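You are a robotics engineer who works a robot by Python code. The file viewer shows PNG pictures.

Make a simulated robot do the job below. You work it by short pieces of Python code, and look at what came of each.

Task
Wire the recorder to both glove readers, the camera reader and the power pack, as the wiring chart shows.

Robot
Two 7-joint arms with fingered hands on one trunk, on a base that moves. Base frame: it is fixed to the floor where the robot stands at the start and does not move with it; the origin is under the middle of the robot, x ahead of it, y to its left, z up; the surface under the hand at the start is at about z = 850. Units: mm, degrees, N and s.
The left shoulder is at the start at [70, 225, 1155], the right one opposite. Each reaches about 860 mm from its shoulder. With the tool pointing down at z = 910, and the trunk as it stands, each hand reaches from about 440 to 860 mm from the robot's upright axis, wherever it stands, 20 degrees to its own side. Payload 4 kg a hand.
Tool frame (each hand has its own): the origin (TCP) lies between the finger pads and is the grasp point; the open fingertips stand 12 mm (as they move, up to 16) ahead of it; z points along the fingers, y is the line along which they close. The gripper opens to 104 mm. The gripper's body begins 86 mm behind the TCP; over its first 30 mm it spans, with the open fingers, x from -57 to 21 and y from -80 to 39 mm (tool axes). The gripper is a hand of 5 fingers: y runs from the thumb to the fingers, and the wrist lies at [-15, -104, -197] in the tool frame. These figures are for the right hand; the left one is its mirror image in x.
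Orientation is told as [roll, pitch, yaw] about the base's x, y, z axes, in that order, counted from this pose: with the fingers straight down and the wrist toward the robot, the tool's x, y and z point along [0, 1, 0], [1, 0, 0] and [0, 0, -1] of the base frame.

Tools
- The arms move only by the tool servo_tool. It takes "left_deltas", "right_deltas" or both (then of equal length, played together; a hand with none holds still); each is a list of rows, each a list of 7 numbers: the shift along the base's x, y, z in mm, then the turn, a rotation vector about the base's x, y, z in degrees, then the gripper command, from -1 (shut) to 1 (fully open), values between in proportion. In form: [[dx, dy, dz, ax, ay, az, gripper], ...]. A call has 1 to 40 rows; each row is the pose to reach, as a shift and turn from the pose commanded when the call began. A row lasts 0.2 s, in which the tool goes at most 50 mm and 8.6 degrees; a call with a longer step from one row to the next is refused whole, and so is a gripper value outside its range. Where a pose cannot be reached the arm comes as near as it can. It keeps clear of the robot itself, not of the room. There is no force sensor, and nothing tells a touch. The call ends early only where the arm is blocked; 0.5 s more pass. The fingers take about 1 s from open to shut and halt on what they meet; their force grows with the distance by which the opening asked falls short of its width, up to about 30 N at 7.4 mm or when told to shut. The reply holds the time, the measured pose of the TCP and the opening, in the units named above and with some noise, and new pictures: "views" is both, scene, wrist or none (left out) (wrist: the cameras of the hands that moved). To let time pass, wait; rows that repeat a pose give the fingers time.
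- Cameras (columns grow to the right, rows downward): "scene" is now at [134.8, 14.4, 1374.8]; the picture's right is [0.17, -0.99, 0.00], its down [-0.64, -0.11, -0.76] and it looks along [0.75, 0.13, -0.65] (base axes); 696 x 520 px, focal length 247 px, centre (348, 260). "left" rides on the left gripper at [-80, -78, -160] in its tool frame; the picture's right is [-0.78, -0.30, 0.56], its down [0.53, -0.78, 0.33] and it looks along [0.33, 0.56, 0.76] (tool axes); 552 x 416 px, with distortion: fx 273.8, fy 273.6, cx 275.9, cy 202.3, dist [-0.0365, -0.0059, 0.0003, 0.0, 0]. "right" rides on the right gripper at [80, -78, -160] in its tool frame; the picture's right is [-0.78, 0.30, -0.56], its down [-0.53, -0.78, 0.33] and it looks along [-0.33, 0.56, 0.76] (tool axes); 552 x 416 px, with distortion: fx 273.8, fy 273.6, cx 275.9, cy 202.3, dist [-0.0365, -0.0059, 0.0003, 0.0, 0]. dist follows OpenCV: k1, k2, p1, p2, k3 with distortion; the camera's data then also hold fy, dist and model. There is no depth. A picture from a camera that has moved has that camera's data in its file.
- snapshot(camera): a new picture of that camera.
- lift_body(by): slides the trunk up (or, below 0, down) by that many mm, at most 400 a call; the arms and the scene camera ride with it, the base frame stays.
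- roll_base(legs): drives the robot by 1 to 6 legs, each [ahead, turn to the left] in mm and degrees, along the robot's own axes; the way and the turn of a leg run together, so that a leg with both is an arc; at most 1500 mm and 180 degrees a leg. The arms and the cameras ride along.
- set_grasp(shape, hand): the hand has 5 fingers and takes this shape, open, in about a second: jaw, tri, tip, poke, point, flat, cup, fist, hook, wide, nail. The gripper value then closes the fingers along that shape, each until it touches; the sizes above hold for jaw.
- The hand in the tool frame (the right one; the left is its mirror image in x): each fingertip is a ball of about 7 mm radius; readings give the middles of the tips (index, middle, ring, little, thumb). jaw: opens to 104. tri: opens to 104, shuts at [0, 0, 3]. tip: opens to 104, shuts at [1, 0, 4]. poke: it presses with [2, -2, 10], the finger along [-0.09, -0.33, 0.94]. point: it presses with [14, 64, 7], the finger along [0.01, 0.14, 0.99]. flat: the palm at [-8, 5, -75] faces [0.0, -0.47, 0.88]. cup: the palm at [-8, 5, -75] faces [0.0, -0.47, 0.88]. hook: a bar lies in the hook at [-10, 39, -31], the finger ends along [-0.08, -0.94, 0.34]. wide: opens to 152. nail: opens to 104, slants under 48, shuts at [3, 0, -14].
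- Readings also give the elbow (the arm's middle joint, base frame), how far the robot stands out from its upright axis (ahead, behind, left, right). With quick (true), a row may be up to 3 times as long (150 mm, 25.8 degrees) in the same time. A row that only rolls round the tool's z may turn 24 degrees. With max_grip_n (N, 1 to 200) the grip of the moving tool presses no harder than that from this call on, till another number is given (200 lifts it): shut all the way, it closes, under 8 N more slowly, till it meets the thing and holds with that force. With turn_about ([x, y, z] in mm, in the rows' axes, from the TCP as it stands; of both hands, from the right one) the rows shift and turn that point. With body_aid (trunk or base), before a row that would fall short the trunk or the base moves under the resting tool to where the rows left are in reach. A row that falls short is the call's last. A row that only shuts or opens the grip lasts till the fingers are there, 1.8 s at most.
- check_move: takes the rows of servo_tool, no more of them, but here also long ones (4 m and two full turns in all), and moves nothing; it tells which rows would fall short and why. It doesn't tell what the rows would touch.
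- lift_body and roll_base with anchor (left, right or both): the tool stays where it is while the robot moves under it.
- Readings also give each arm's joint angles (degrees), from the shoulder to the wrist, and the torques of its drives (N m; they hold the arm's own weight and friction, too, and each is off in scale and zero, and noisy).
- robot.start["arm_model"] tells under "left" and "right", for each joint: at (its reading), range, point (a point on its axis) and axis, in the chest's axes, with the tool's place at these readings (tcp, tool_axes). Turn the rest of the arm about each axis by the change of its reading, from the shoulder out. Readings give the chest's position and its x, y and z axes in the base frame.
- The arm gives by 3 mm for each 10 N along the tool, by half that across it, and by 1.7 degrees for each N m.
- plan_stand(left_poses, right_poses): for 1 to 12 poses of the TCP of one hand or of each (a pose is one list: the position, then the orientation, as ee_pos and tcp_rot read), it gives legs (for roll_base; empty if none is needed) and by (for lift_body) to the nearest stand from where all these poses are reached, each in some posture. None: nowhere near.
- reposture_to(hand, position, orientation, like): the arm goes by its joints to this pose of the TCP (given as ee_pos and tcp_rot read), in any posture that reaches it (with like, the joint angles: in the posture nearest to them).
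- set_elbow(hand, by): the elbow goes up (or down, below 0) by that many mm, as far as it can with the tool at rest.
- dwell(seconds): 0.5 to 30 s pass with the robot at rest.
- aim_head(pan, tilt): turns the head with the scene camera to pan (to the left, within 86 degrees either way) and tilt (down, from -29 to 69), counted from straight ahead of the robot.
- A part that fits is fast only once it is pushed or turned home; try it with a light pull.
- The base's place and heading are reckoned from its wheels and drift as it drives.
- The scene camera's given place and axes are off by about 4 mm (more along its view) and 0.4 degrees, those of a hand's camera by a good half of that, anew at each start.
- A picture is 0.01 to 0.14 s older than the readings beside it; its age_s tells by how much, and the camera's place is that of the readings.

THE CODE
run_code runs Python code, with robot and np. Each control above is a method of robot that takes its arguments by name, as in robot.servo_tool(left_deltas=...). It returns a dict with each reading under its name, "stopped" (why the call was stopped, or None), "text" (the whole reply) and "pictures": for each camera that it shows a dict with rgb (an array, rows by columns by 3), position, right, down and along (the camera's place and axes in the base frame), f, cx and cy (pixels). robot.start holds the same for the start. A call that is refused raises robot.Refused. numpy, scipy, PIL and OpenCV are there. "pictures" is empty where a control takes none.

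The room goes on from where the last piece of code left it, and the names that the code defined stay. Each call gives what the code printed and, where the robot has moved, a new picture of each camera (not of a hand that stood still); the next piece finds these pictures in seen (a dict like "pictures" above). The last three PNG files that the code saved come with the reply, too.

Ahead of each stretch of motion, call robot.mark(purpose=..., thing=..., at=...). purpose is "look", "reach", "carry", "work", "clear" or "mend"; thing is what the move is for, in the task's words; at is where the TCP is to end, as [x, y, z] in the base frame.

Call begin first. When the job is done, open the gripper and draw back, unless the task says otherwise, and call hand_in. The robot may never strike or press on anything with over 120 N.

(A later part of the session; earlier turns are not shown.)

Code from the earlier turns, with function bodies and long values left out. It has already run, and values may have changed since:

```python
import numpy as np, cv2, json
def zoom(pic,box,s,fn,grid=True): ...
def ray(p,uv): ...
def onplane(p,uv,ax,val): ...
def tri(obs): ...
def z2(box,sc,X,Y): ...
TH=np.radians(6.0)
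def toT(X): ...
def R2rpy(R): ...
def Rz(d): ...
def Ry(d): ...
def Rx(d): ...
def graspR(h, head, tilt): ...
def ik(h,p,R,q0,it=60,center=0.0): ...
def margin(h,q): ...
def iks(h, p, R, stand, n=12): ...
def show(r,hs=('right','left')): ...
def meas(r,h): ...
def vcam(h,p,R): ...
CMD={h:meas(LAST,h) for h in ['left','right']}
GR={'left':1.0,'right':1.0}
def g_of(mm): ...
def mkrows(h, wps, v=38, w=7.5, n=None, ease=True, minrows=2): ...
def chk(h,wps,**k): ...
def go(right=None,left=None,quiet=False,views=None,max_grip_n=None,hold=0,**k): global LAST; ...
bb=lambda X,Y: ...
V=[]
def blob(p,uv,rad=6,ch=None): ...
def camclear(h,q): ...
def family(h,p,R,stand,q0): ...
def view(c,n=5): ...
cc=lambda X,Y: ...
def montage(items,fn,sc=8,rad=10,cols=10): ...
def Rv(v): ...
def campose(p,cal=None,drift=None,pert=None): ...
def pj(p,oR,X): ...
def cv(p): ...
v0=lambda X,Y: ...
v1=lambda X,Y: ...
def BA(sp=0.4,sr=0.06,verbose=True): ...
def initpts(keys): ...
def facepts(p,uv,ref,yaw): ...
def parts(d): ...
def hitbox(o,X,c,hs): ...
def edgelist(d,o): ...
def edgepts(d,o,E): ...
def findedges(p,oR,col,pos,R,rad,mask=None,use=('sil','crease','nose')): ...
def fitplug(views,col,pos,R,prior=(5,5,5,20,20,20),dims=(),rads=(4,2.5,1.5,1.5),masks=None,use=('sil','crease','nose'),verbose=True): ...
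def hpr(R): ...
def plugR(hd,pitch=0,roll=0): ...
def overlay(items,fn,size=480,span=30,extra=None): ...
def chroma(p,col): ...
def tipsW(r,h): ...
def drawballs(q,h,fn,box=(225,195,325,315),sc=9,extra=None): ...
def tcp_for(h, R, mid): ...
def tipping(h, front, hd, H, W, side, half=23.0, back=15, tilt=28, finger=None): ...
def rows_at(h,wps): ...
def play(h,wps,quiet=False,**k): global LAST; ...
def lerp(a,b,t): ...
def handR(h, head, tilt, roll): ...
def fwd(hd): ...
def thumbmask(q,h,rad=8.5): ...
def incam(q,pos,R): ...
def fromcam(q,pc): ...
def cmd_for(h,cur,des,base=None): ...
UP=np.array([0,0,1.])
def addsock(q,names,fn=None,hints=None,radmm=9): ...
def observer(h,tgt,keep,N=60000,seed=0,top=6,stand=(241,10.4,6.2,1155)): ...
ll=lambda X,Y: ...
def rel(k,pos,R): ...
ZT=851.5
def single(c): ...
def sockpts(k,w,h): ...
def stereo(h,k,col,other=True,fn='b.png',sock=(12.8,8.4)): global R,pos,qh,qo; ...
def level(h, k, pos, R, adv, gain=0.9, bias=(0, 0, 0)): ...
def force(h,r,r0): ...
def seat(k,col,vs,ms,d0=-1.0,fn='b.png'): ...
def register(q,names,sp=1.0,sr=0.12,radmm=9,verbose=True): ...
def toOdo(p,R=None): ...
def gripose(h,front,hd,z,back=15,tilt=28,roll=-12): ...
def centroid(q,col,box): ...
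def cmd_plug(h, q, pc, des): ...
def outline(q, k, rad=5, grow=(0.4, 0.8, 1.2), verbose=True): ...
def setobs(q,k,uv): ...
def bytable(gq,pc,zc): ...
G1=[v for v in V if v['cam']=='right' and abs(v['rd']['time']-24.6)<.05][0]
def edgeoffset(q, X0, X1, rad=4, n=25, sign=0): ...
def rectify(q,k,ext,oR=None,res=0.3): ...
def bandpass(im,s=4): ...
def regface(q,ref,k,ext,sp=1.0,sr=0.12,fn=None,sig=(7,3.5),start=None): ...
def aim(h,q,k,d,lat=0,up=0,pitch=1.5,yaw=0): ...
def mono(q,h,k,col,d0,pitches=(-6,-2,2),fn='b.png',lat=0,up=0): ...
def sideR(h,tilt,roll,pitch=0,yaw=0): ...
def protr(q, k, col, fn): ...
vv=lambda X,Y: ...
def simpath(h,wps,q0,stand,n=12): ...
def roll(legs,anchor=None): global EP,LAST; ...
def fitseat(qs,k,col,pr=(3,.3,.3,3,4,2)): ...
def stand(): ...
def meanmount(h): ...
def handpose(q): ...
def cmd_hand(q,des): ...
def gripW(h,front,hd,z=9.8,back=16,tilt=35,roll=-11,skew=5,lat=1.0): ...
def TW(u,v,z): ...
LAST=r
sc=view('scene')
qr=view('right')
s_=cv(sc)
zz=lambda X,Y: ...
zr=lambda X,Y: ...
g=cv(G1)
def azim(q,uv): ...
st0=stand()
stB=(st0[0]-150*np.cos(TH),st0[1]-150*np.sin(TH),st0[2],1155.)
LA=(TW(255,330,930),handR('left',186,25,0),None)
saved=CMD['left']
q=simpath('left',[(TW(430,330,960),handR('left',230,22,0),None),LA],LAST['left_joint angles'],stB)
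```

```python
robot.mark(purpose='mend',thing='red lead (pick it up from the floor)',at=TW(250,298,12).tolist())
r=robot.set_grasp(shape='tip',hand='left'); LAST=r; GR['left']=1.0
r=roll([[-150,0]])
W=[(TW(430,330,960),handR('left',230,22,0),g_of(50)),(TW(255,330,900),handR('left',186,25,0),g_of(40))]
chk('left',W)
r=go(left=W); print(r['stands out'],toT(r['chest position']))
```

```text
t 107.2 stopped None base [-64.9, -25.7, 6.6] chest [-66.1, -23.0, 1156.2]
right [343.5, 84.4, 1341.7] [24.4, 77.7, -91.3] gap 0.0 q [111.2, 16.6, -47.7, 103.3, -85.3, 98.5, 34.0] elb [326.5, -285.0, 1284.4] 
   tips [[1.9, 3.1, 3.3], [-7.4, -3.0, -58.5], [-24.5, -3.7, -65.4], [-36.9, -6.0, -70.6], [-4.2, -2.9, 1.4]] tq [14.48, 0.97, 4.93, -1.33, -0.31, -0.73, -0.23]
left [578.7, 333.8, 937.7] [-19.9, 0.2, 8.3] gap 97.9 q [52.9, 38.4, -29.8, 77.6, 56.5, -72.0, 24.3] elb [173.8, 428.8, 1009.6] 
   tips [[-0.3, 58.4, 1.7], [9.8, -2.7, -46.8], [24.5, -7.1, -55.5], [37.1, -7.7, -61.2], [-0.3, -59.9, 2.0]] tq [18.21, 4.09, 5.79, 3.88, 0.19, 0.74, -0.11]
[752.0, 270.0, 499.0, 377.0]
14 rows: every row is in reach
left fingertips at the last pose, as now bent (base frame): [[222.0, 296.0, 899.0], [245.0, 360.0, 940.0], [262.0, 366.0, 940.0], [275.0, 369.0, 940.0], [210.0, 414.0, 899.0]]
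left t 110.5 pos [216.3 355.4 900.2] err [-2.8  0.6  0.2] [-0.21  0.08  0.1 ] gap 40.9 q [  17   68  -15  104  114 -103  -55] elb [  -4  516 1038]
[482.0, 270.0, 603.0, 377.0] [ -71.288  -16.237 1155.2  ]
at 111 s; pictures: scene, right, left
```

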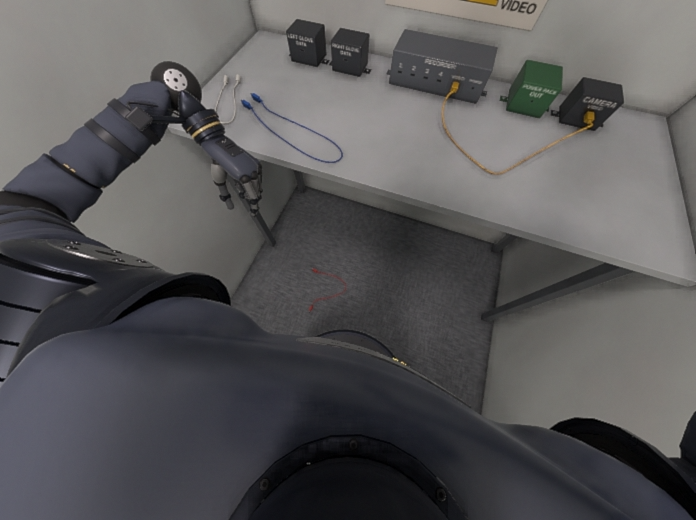

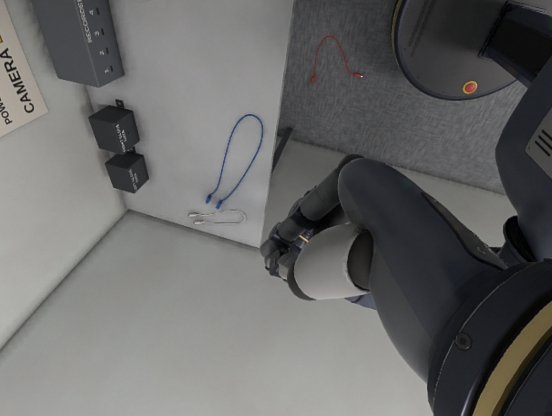

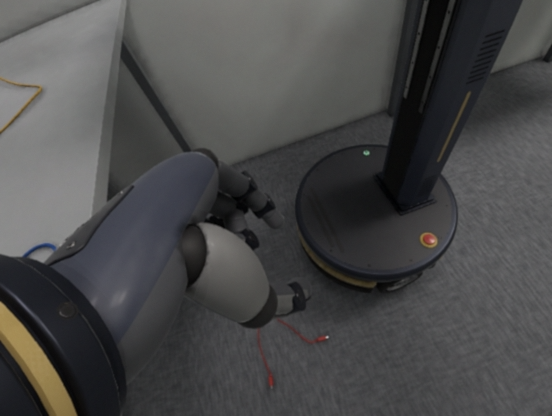

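```python
def lift(by,anchor=None):
    global LAST
    z0=LAST['chest position'][2]; r=robot.lift_body(by=by,**({'anchor':anchor} if anchor else {})); LAST=r; show(r)
    for h in CMD: CMD[h]=meas(r,h)
    return r
r=lift(-400)
if not r['stopped']: r=lift(-190)
ql=view('left'); sc=view('scene')
zoom(ql,(230,230,400,400),7,'a.png')
```

```text
t 115.9 stopped None base [-64.9, -25.7, 6.6] chest [-68.5, -24.3, 758.0]
right [338.7, 85.3, 943.2] [25.3, 77.8, -90.3] gap 0.0 q [111.1, 16.7, -47.8, 103.5, -85.3, 98.3, 34.0] elb [329.4, -285.3, 881.6] 
   tips [[1.9, 3.1, 3.3], [-7.4, -3.0, -58.5], [-24.5, -3.7, -65.4], [-36.9, -6.0, -70.6], [-4.2, -2.9, 1.4]] tq [13.87, 1.42, 4.64, -0.87, -0.46, -0.68, -0.19]
left [216.1, 355.9, 502.9] [-25.1, -0.2, -83.8] gap 40.9 q [17.7, 68.3, -16.1, 103.4, 114.7, -102.9, -55.4] elb [-1.7, 519.5, 643.0] 
   tips [[0.5, 27.2, 3.8], [9.8, -2.7, -46.8], [24.5, -7.1, -55.5], [35.8, -8.0, -62.4], [0.6, -28.4, 3.4]] tq [8.55, 10.22, 6.26, 1.43, 0.76, 0.1, -0.11]
t 118.8 stopped None base [-64.9, -25.7, 6.6] chest [-69.0, -23.5, 565.7]
right [337.9, 83.4, 753.8] [25.3, 77.8, -90.3] gap 0.0 q [111.2, 16.5, -47.6, 103.3, -85.3, 98.5, 34.0] elb [328.4, -286.3, 694.3] 
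   tips [[1.9, 3.1, 3.3], [-7.4, -3.0, -58.5], [-24.5, -3.7, -65.4], [-36.9, -6.0, -70.6], [-4.2, -2.9, 1.4]] tq [13.83, 1.27, 4.57, -0.66, -0.47, -0.74, -0.18]
left [216.2, 355.7, 312.3] [-25.1, -0.2, -83.8] gap 40.9 q [17.7, 68.4, -16.0, 103.6, 114.9, -102.9, -55.2] elb [-1.6, 518.6, 448.5] 
   tips [[0.5, 27.2, 3.8], [9.8, -2.7, -46.8], [24.5, -7.1, -55.5], [35.8, -8.0, -62.4], [0.6, -28.4, 3.4]] tq [8.48, 10.42, 6.39, 1.72, 0.76, 0.11, -0.08]
at 119 s; pictures: scene, right, left, a.png
```

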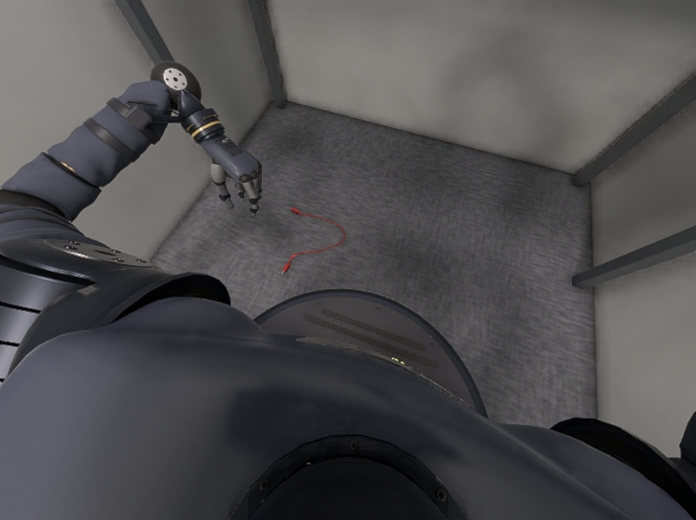

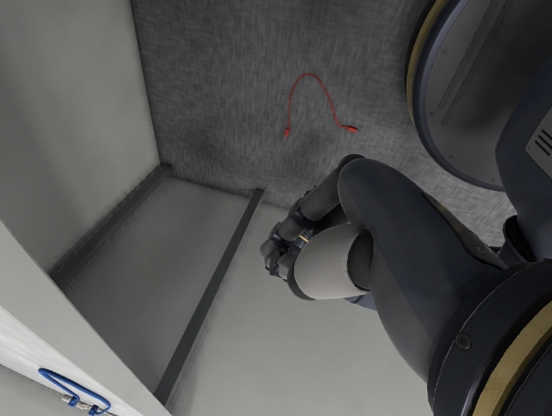

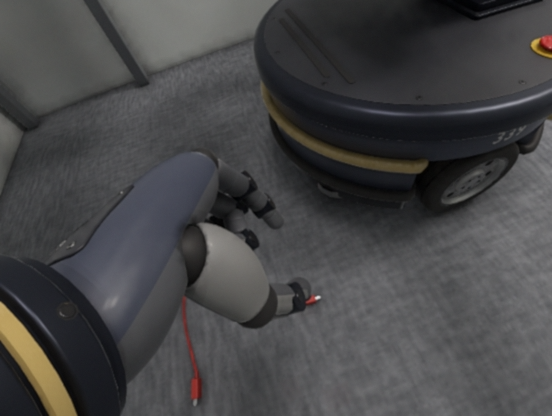

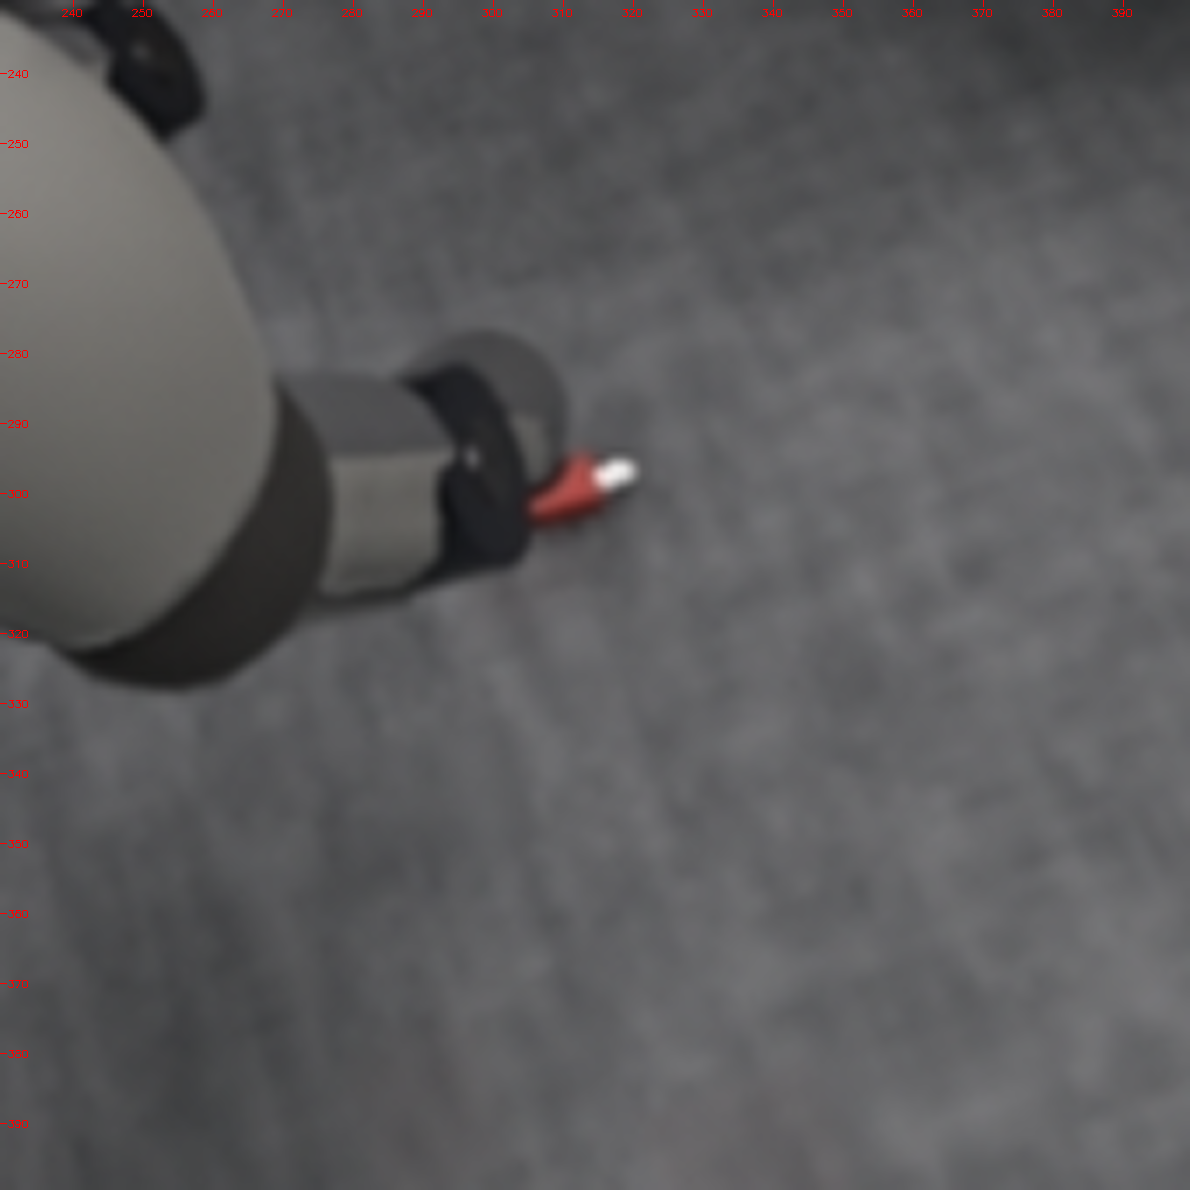

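```python
qr=view('right')
def redblob(q,uv,rad=7,col='r'):
    x,y=int(uv[0]),int(uv[1]); c=chroma(q,col)[y-rad:y+rad+1,x-rad:x+rad+1]; w=np.clip(c-0.55*c.max(),0,None); yy,xx=np.mgrid[y-rad:y+rad+1,x-rad:x+rad+1]; return np.array([(w*xx).sum(),(w*yy).sum()])/w.sum()
ob=[(cv(sc),redblob(sc,(287,268))),(cv(qr),redblob(qr,(351,129)))]; print([o[1] for o in ob],[onplane(*o,2,6) for o in ob])
zl=lambda X,Y:z2((230,230),7,X,Y)
n1=onplane(cv(ql),zl(636,468),2,8); n0=onplane(cv(ql),zl(593,479),2,8); print(n1,n0,np.degrees(np.arctan2(*(n1-n0)[1::-1])))
obA=[(cv(sc),redblob(sc,(296,211))),(cv(qr),redblob(qr,(287,133))),(cv(ql),redblob(ql,(196,391),10))]; print('A',tri(obA))
zoom(qr,(335,115,370,145),20,'a.png'); zoom(sc,(270,250,305,282),20,'b.png')
hdB=np.degrees(np.arctan2(*(onplane(cv(qr),(357,130.5),2,6)-onplane(cv(qr),(345,127),2,6))[1::-1])); print(hdB)
```

```text
[array([285.799, 266.593]), array([351.628, 129.055])] [array([218.738, 324.329,   6.   ]), array([216.855, 323.659,   6.   ])]
[193.679 318.543   8.   ] [204.423 318.583   8.   ] -179.78976479611765
A (array([420.241, 410.74 ,  10.725]), [array([-0.1, -0.1]), array([-0.1, -0. ]), array([ 0.5, -0.3])])
-176.70204585453948
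at 119 s; pictures: a.png, b.png
```

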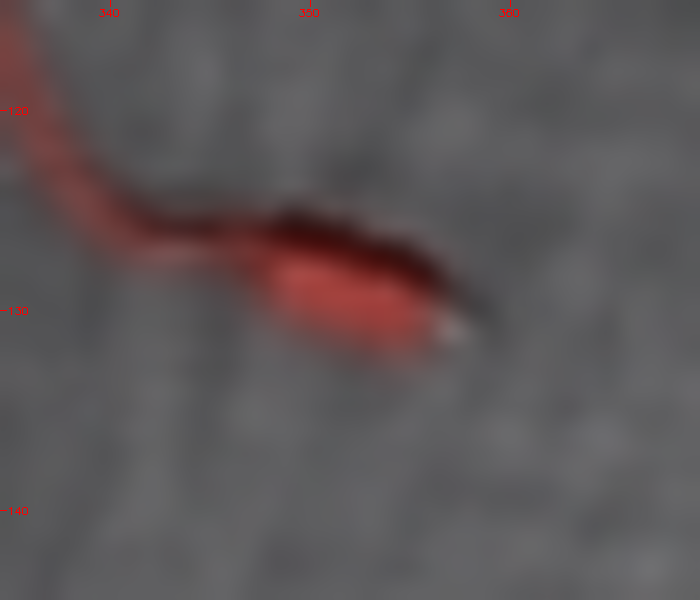

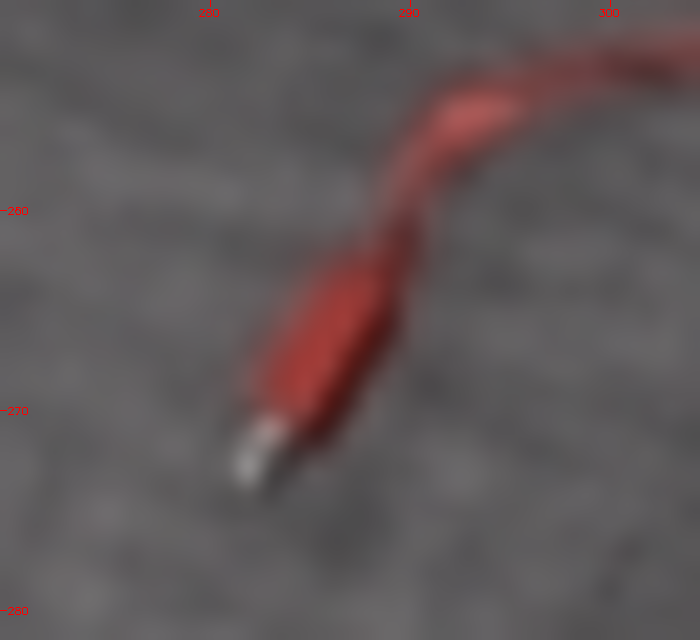

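```python
ZT_TABLE=ZT
def gripZ(h,front,hd,z0,**k):
    p,R=gripW(h,front,hd,**k); return p+[0,0,z0-ZT],R
H=toOdo(*gripZ('left',np.array([204,321.]),185,0,z=48,tilt=30,skew=3))
simpath('left',[H],LAST['left_joint angles'],stand()); chk('left',[H+(g_of(36),)])
r=go(left=[H+(g_of(36),)]); print(camclear('left',np.array(r['left_joint angles'])))
QH=view('left'); drawballs(QH,'left','a.png',box=(235,205,335,325))
pos,R,ED=fitplug([QH],'r',[204,321,9],plugR(185,0,90),prior=(4,4,.3,6,2,8),masks=[thumbmask(QH,'left')],rads=(5,3,1.5,1.5))
overlay([(QH,'r',pos,R,ED[0])],'b.png',size=600)
```

```text
q [ 17.  42. -31.  61.  98. -96. -88.] err 0.0 elbow [ 85. 423. 329.] v range 423.0 511.0 cam 36
9 rows: every row is in reach
left fingertips at the last pose, as now bent (base frame): [[226.0, 295.0, 52.0], [254.0, 337.0, 85.0], [271.0, 343.0, 83.0], [284.0, 346.0, 84.0], [219.0, 349.0, 42.0]]
left t 120.9 pos [224.2 322.1  49.7] err [ 0.7 -1.  -1.3] [-0.17 -0.22 -0.46] gap 37.7 q [ 17  41 -30  61  97 -97 -89] elb [ 42 428 324]
(np.float64(35.28133429802317), np.float64(28.334485269929772))
fit [202.92 322.48   9.05] hd/pitch/roll [178.7  -1.2  92.4] n [55] med 0.19 sd [0.18 0.22 0.31 1.31 1.16 1.65] {}
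at 121 s; pictures: scene, left, a.png, b.png
```

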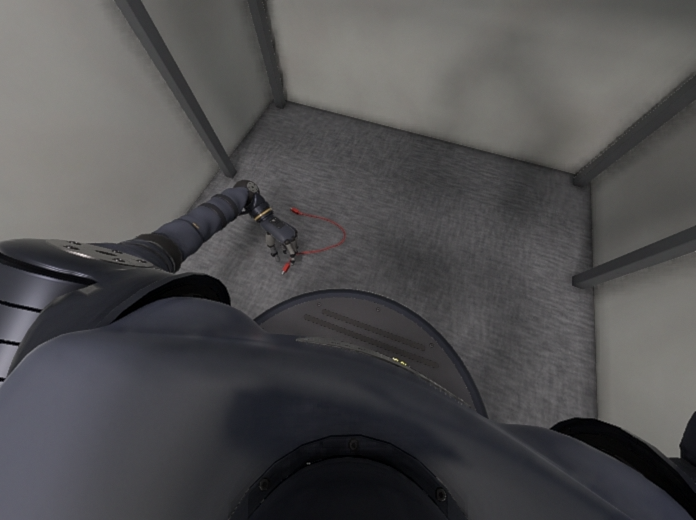

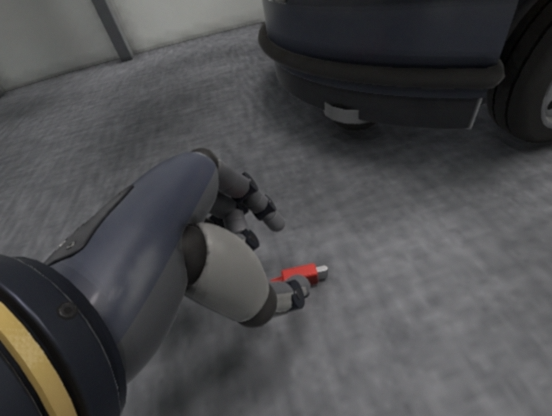

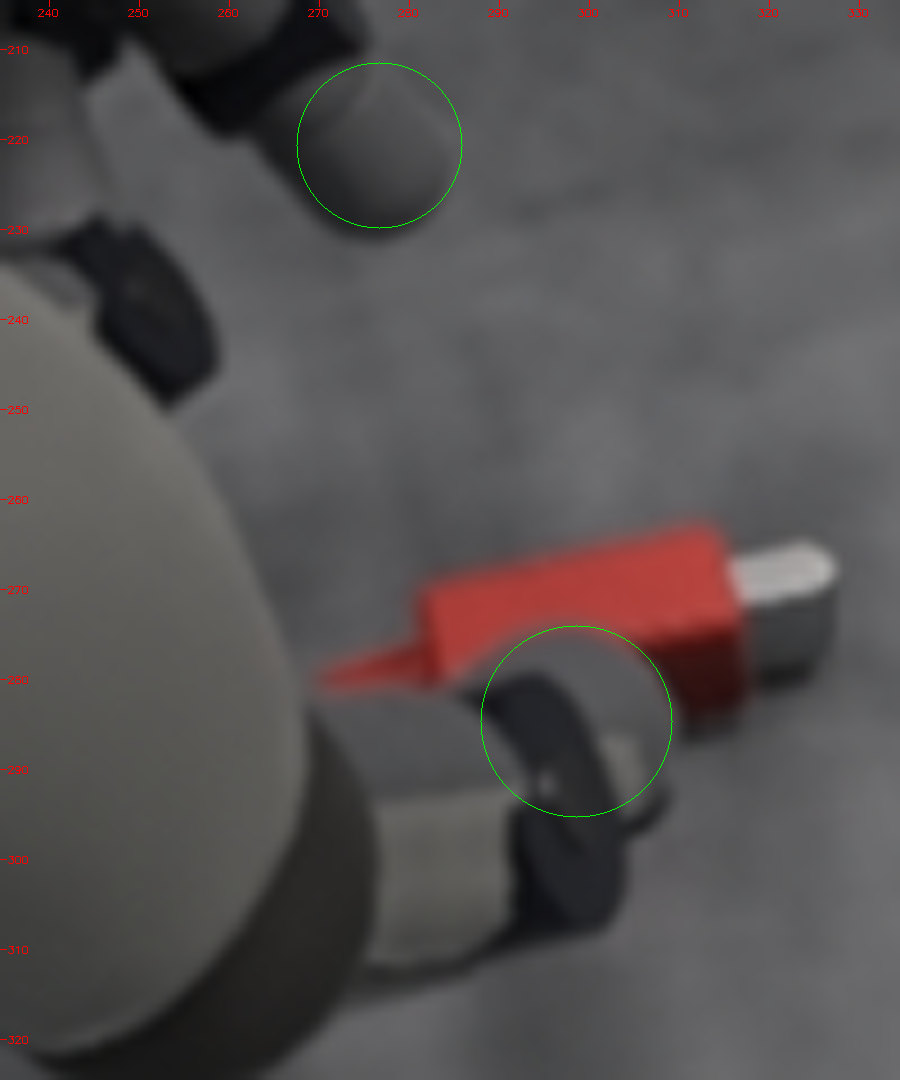

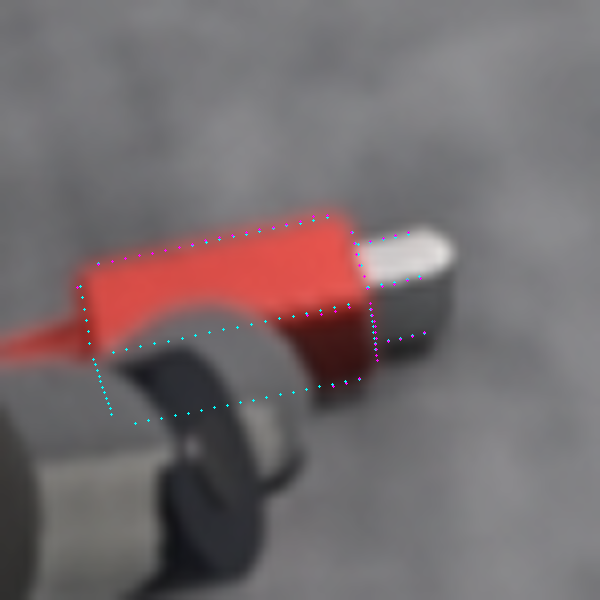

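```python
hp=handpose(G1); o,C=campose(G1)
for nm,uv,x in [('tip',(272,240),2),('DIP',(284,229),4),('PIP',(305,205),7),('MCP',(353,170),13)]:
    oo,v=ray(cv(G1),uv); oo=hp[1].T@(oo-hp[0]); v=hp[1].T@v; print(nm,(oo+v*(x-oo[0])/v[0]).round(1))
pos,R,ED=fitplug([QH],'r',[202.9,322.5,9.55],R,prior=(4,4,.2,6,2,8),masks=[thumbmask(QH,'left')],rads=(1.5,1.5))
G=cmd_hand(QH,gripZ('left',pos,hpr(R)[0],1.3,z=10.3,tilt=33,roll=-12,skew=5,back=16))
chk('left',[G+(None,)])
r=play('left',[lerp(CMD['left'],G,.3)[:2]+(g_of(28),),lerp(CMD['left'],G,.65)[:2]+(g_of(22),),lerp(CMD['left'],G,.9)[:2]+(g_of(18),),G+(g_of(17),),G+(-1.0,)],max_grip_n=25)
GQ=view('left'); drawballs(GQ,'left','a.png',box=(235,205,335,325))
pos,R,ED=fitplug([GQ],'r',pos,R,prior=(4,4,.3,6,3,8),masks=[thumbmask(GQ,'left')])
overlay([(GQ,'r',pos,R,ED[0])],'c.png',size=600); HELD=incam(GQ,pos,R); hp=handpose(GQ); print(HELD[0],'in tool',hp[1].T@(pos-hp[0]),(hp[1].T@R).round(3))
```

```text
tip [ 2.  12.1  6. ]
DIP [  4.   15.7 -10.5]
PIP [  7.   25.8 -33.7]
MCP [ 13.   25.8 -80.5]
fit [202.94 322.76   9.57] hd/pitch/roll [178.5  -1.4  92.7] n [55] med 0.19 sd [0.17 0.18 0.2  1.29 0.99 1.53] {}
3 rows: every row is in reach
left fingertips at the last pose, as now bent (base frame): [[220.0, 298.0, 18.0], [253.0, 336.0, 49.0], [271.0, 340.0, 46.0], [284.0, 342.0, 44.0], [217.0, 348.0, 8.0]]
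left t 123.5 pos [221.5 323.4  16.7] err [ 1.4 -0.4  0.1] [-0.31 -0.11  0.21] gap 14.5 q [  24   35  -35   44   93 -100  -98] elb [ 82 399 314] tips [-1.8, 9.1, 1.5] [0.1, -10.0, 0.9] tq [9.96, 7.05, 2.9, 2.88, 0.41, -0.47, -0.09]
fit [202.14 322.91   9.6 ] hd/pitch/roll [175.   -1.2 100.3] n [51] med 0.19 sd [0.23 0.26 0.3  1.15 1.4  1.96] {}
[ 23.664  34.291 196.846] in tool [-12.038  -3.391  15.544] [[-0.856 -0.505  0.111]
 [-0.151  0.039 -0.988]
 [ 0.495 -0.862 -0.109]]
at 124 s; pictures: scene, left, a.png, c.png
```

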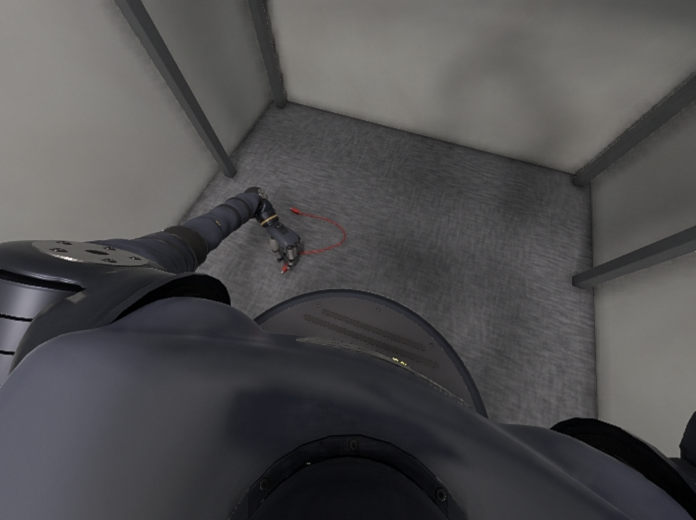

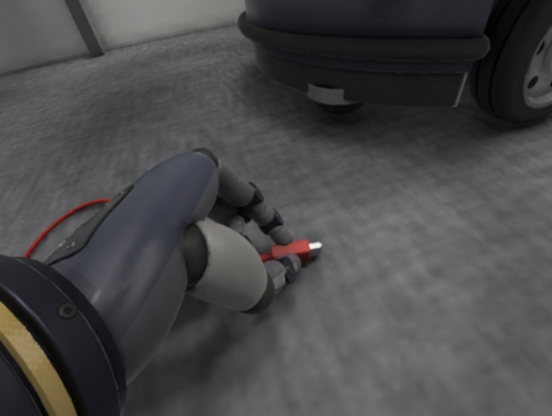

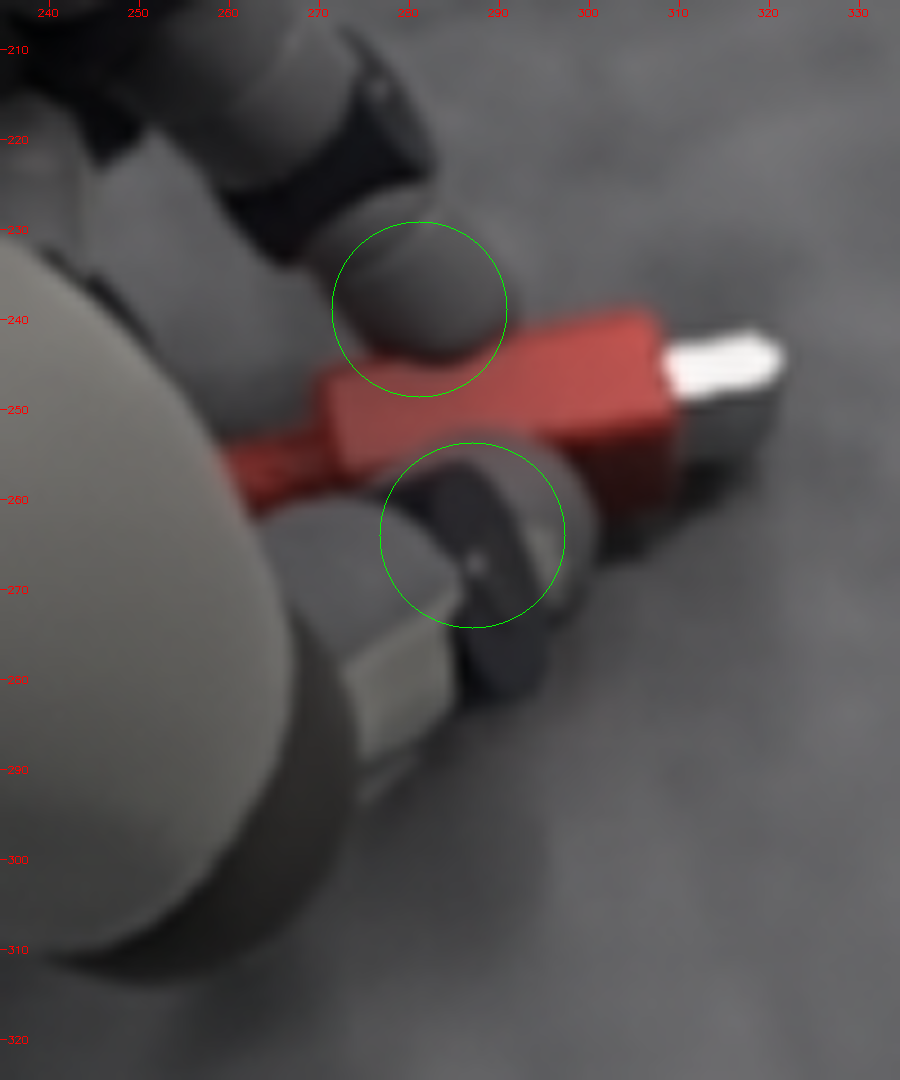

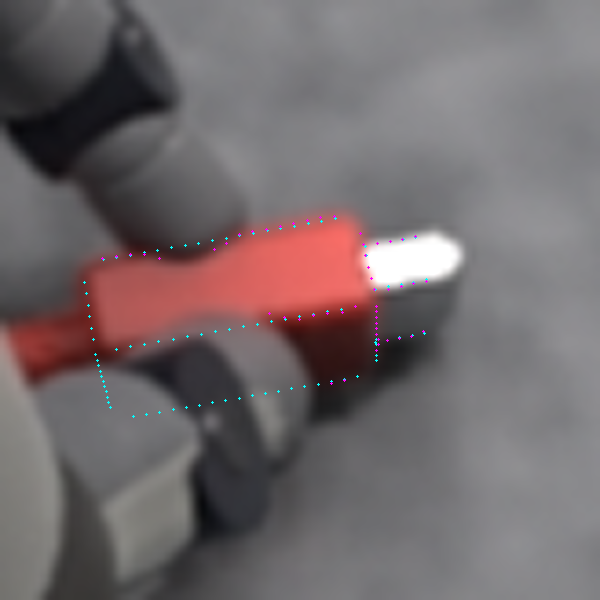

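```python
print(handpose(GQ)[0],CMD['left'][0],toOdo(handpose(GQ)[0]))
p0,Rc=CMD['left']; p1=p0-UP*3.5
r=play('left',[(p0,Rc,g_of(18)),(p1,Rc,g_of(18)),(p1,Rc,g_of(18)),(p1,Rc,-1.0)],max_grip_n=25)
GQ=view('left'); drawballs(GQ,'left','a.png',box=(235,205,335,325))
pos,R,ED=fitplug([GQ],'r',pos,R,prior=(4,4,.3,6,3,8),masks=[thumbmask(GQ,'left')])
overlay([(GQ,'r',pos,R,ED[0])],'c.png',size=600); HELD=incam(GQ,pos,R)
def gripinfo(q,pos,R):
    h=q['cam']; hp=handpose(q); tp=np.array(q['rd'][h+'_fingertips'])[[0,4]]; W_=tp@hp[1].T+hp[0]
    print('hand',hp[0].round(1),'index, thumb in the plug frame',((W_-pos)@R).round(1).tolist())
gripinfo(GQ,pos,R)
```

```text
[220.82  322.321  16.592] [220.141 323.788  16.622] [222.091 323.076  16.592]
left t 125.2 pos [219.8 322.2  13.1] err [-0.3 -1.6 -0. ] [-0.32 -0.01  0.09] gap 12.8 q [  24   34  -35   43   92 -100  -99] elb [ 83 398 317] tips [-0.7, 9.9, 2.9] [-1.2, -8.8, 1.5] tq [10.96, 6.94, 3.05, 2.59, 0.44, -0.02, -0.2]
fit [202.09 322.53   9.65] hd/pitch/roll [173.5  -1.4 100.5] n [51] med 0.18 sd [0.19 0.28 0.31 1.43 1.07 1.7 ] {}
hand [220.5 322.4  13.7] index, thumb in the plug frame [[-17.9, 3.0, -9.0], [-14.9, 3.8, 9.5]]
at 125 s; pictures: scene, left, a.png, c.png
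```

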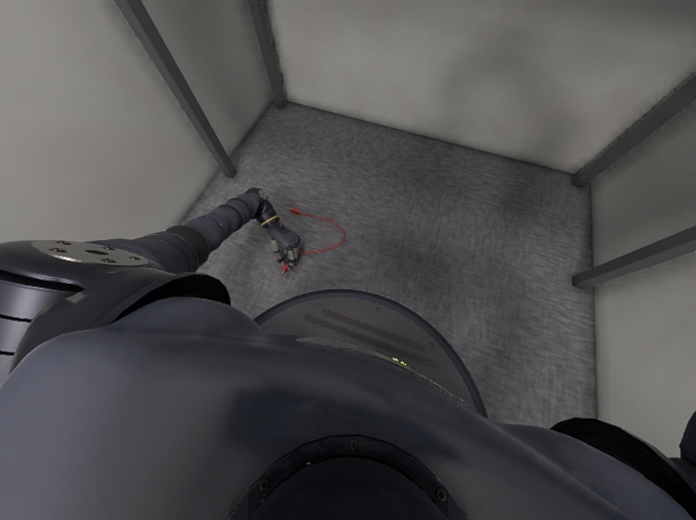

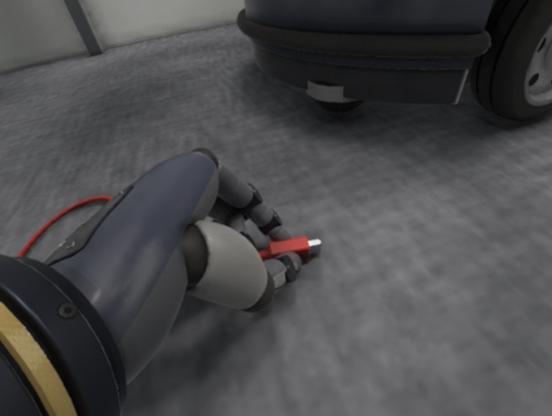

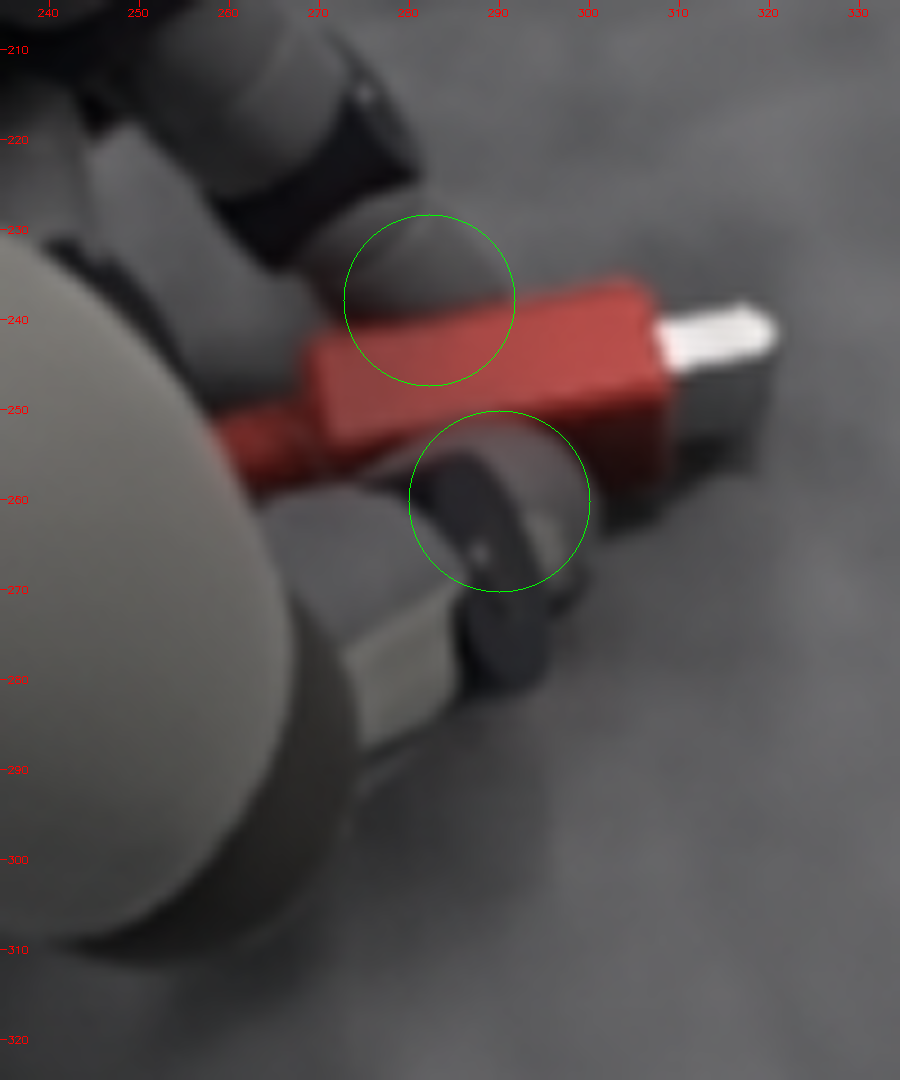

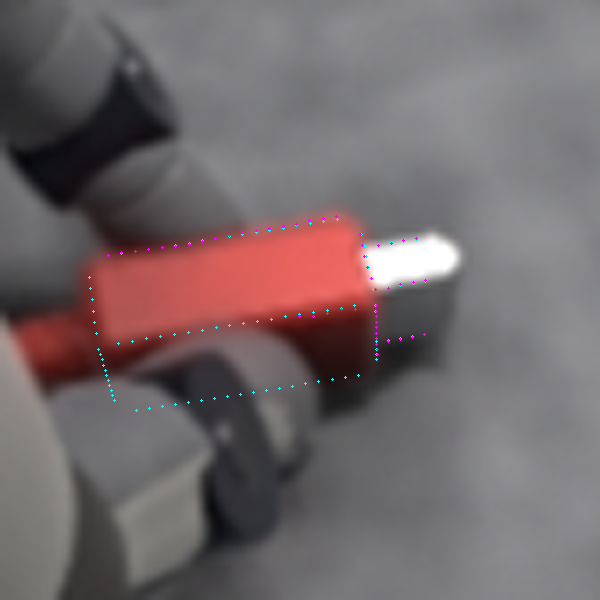

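```python
p0,Rc=CMD['left']
W=[(p0+UP*40,Rc,None),(TW(235,335,330),handR('left',200,30,-5),None)]
simpath('left',W,LAST['left_joint angles'],stand()); chk('left',W)
robot.mark(purpose='mend',thing='red lead (lift it from the floor)',at=TW(235,335,1000).tolist())
r=go(left=W,v=25); print(r['stands out'])
r=lift(400)
ql=view('left',2); sc=view('scene',1); qr=view('right',1); print(r['stands out'])
```

```text
q [  20.   39.  -32.   57.   96. -102.  -90.] err 0.0 elbow [102. 411. 326.] v range 390.0 411.0 cam 26
  q [ -3.  76.   0. 104. 126. -93. -52.] err 0.1 elbow [  9. 530. 485.] v range 428.0 530.0 cam 71
10 rows: every row is in reach
left fingertips at the last pose, as now bent (base frame): [[201.0, 347.0, 328.0], [229.0, 375.0, 372.0], [245.0, 384.0, 370.0], [257.0, 389.0, 369.0], [195.0, 365.0, 328.0]]
left t 128.7 pos [199.7 358.  330.1] err [1.  0.3 0.1] [ 0.03 -0.09 -0.09] gap 12.8 q [ -2  78  -2 105 127 -92 -53] elb [-45 532 494]
[442.0, 270.0, 614.0, 377.0]
t 134.2 stopped None base [-64.9, -25.7, 6.6] chest [-69.1, -22.1, 963.2]
right [340.0, 84.3, 1153.2] [25.2, 77.8, -90.4] gap 0.0 q [111.3, 16.5, -47.7, 103.2, -85.2, 98.5, 33.9] elb [324.5, -283.8, 1095.7] 
   tips [[1.9, 3.1, 3.3], [-7.4, -3.0, -58.5], [-24.5, -3.7, -65.4], [-36.9, -6.0, -70.6], [-4.2, -2.9, 1.4]] tq [14.39, 1.36, 4.73, -1.58, -0.42, -0.59, -0.24]
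left [199.1, 358.6, 727.9] [-29.9, -5.1, -70.1] gap 12.7 q [-2.4, 78.0, -2.2, 104.4, 127.6, -91.7, -53.2] elb [-43.6, 529.3, 895.8] 
   tips [[-0.7, 9.9, 2.9], [8.6, -3.0, -57.9], [25.1, -5.4, -64.8], [37.3, -5.6, -70.7], [0.1, -9.2, 0.7]] tq [7.05, 13.06, 7.11, 1.26, 1.07, -0.02, 0.0]
[441.0, 270.0, 615.0, 376.0]
at 134 s; pictures: scene, right, left
```

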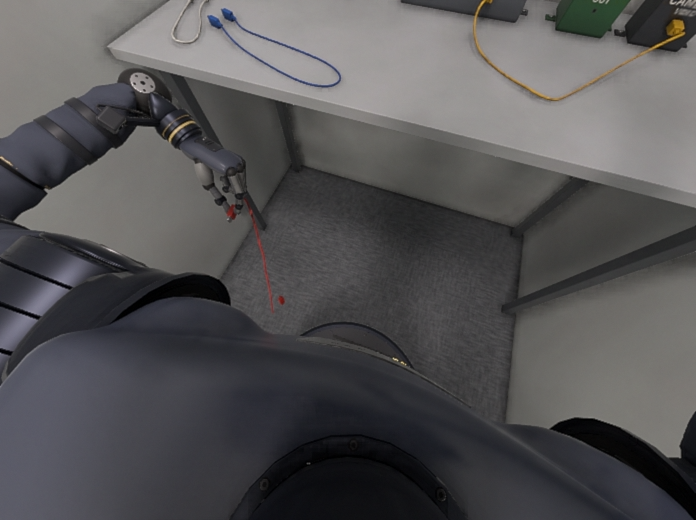

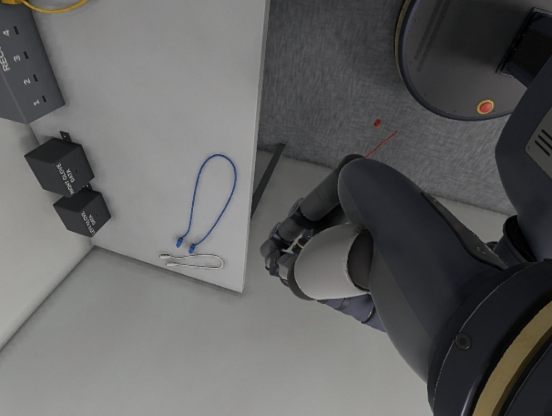

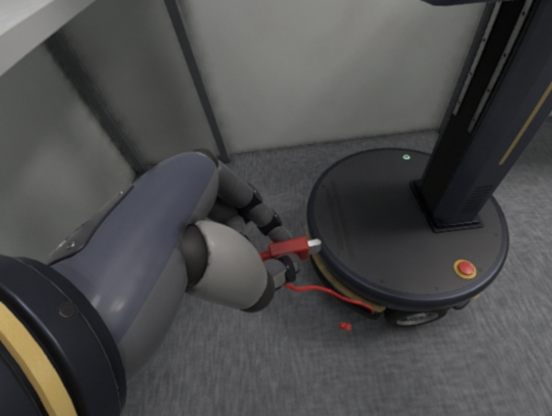

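```python
def track(n=12,cam='right',box=(280,20,470,175)):
    acc=None; out=[]
    for i in range(n):
        p=single(cam); acc=p['rgbf'] if acc is None else np.where((chroma(p,'r')>0.45)[...,None],p['rgbf'],acc)
    return acc.astype(np.uint8)
zoom(track(14),(280,20,470,175),5,'a.png')
r=robot.dwell(seconds=8); LAST=r; print(r['time'],r['left_finger_gap'],r['left_fingertips'])
zoom(track(14),(280,20,470,175),5,'b.png')
```

```text
146.1 12.3 [[-0.7, 9.9, 2.9], [8.6, -3.0, -57.9], [25.1, -5.4, -64.8], [37.1, -5.2, -70.4], [0.1, -9.2, 0.7]]
at 147 s; pictures: scene, a.png, b.png
```

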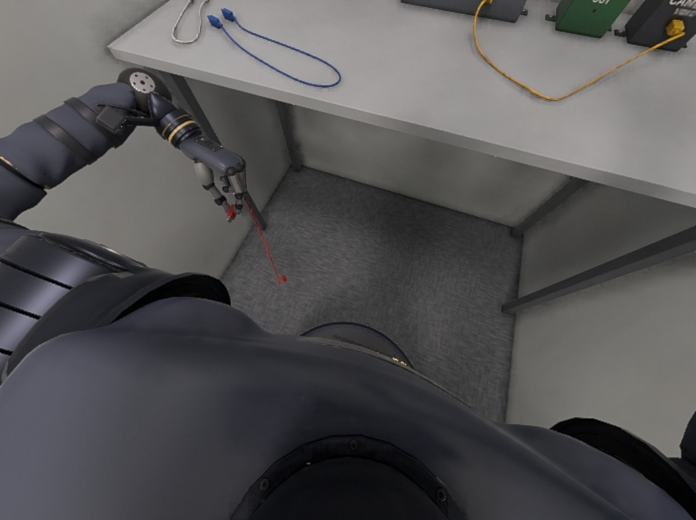

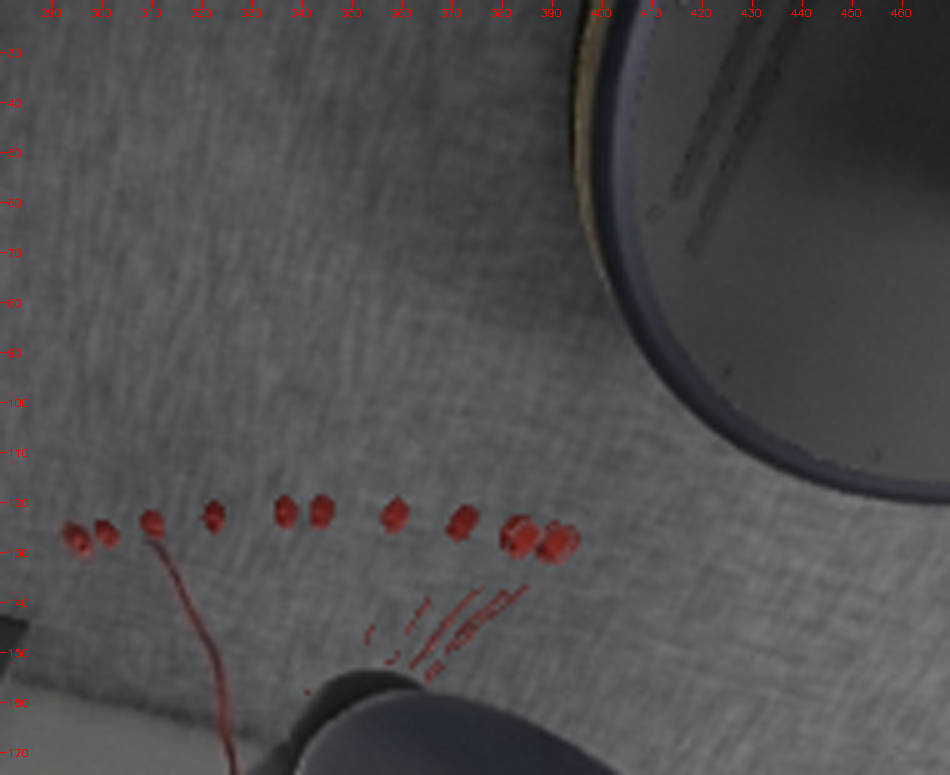

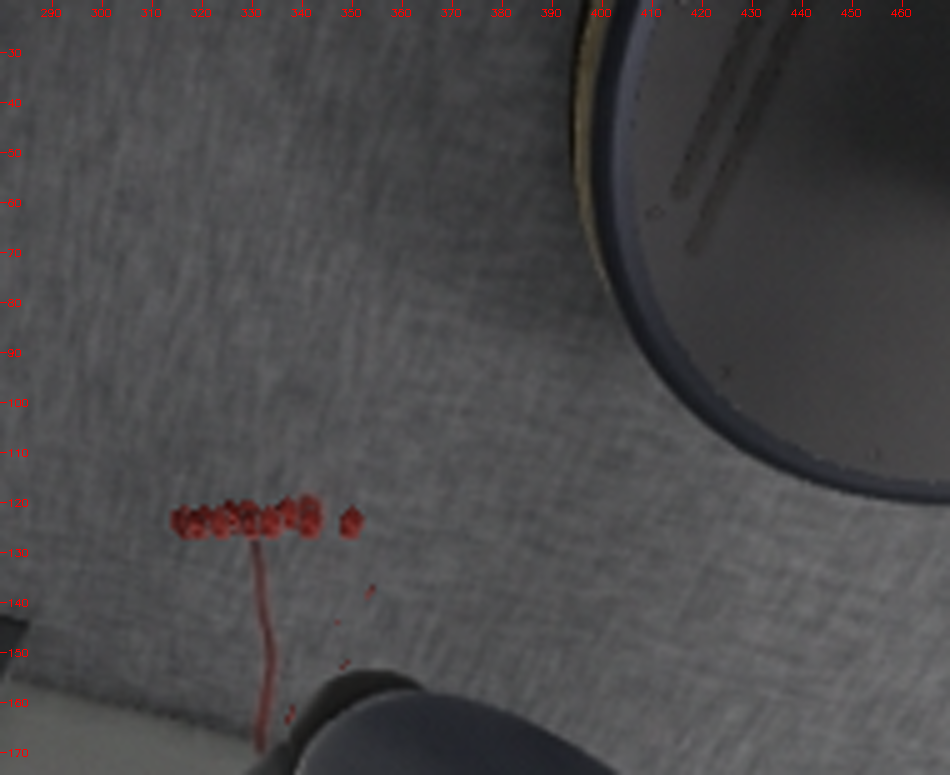

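```python
r=lift(200)
ql=view('left',2); pos,R=fromcam(ql,HELD)
pos,R,ED=fitplug([ql],'r',pos,R,prior=(1,1,1,5,5,5),masks=[thumbmask(ql,'left')]); gripinfo(ql,pos,R); HELD=incam(ql,pos,R); QL0=ql
def hang(u,v,z,hd,roll_): return (TW(u,v,z)+fwd(hd)*70,plugR(hd,0,roll_))
WL=[cmd_plug('left',ql,HELD,d)+(None,) for d in [hang(310,290,1080,255,85),hang(315,190,1250,315,45),hang(320,110,1385,366,0)]]
WR=[(TW(330,-160,1130),handR('right',60,20,25),g_of(30))]
simpath('left',WL,LAST['left_joint angles'],stand()); simpath('right',WR,LAST['right_joint angles'],stand())
chk('left',WL,n=33); chk('right',WR)
print(WL[-1][1].round(2))
```

```text
t 152.2 stopped None base [-64.9, -25.7, 6.6] chest [-67.8, -23.0, 1164.3]
right [339.4, 84.3, 1351.5] [24.9, 77.8, -90.5] gap 0.0 q [111.3, 16.5, -47.6, 103.0, -85.3, 98.6, 33.9] elb [326.2, -285.4, 1293.2] 
   tips [[1.9, 3.1, 3.3], [-7.4, -3.0, -58.5], [-24.5, -3.7, -65.4], [-36.9, -6.0, -70.6], [-4.2, -2.9, 1.4]] tq [14.49, 0.64, 4.73, -1.36, -0.34, -0.56, -0.25]
left [198.6, 357.0, 926.7] [-29.9, -5.1, -70.1] gap 11.9 q [-3.3, 78.1, -1.2, 104.6, 127.7, -91.7, -53.1] elb [-48.4, 528.0, 1094.5] 
   tips [[-2.2, 10.4, 3.5], [8.6, -3.0, -57.9], [25.1, -5.4, -64.8], [37.4, -6.3, -70.8], [1.5, -8.1, 1.0]] tq [8.01, 13.14, 6.92, 1.33, 1.06, -0.07, -0.01]
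fit [180.73 353.64 924.37] hd/pitch/roll [180.  -1.  93.] n [73] med 0.34 sd [0.26 0.63 1.15 1.21 1.29 2.17] {}
hand [198.3 355.4 928.9] index, thumb in the plug frame [[-17.6, 3.3, -9.6], [-15.6, 3.0, 9.3]]
  q [-26.  81.  54. 140.  96. -73.  55.] err 0.0 elbow [ -11.  538. 1126.] v range 525.0 538.0 cam 107
  q [-24. 138.  58.  99. 136. -93. 118.] err 0.0 elbow [ 109.  419. 1395.] v range 419.0 540.0 cam 107
  q [-18. 135.  55.  89. 164. -79. 165.] err 0.0 elbow [  81.  433. 1394.] v range 420.0 433.0 cam 107
  q [ 86.  47. -47. 128. -86. 115. -57.] err 0.0 elbow [ 239. -471. 1163.] v range -471.0 -335.0 cam 107
33 rows: every row is in reach
left fingertips at the last pose, as now bent (base frame): [[361.0, 151.0, 1379.0], [327.0, 196.0, 1406.0], [310.0, 192.0, 1414.0], [298.0, 191.0, 1420.0], [366.0, 151.0, 1398.0]]
13 rows: every row is in reach
right fingertips at the last pose, as now bent (base frame): [[348.0, -123.0, 1128.0], [348.0, -159.0, 1181.0], [338.0, -175.0, 1182.0], [330.0, -185.0, 1182.0], [340.0, -126.0, 1130.0]]
[[-0.79 -0.34  0.52]
 [-0.55  0.01 -0.83]
 [ 0.28 -0.94 -0.2 ]]
at 153 s; pictures: scene, right, left
```

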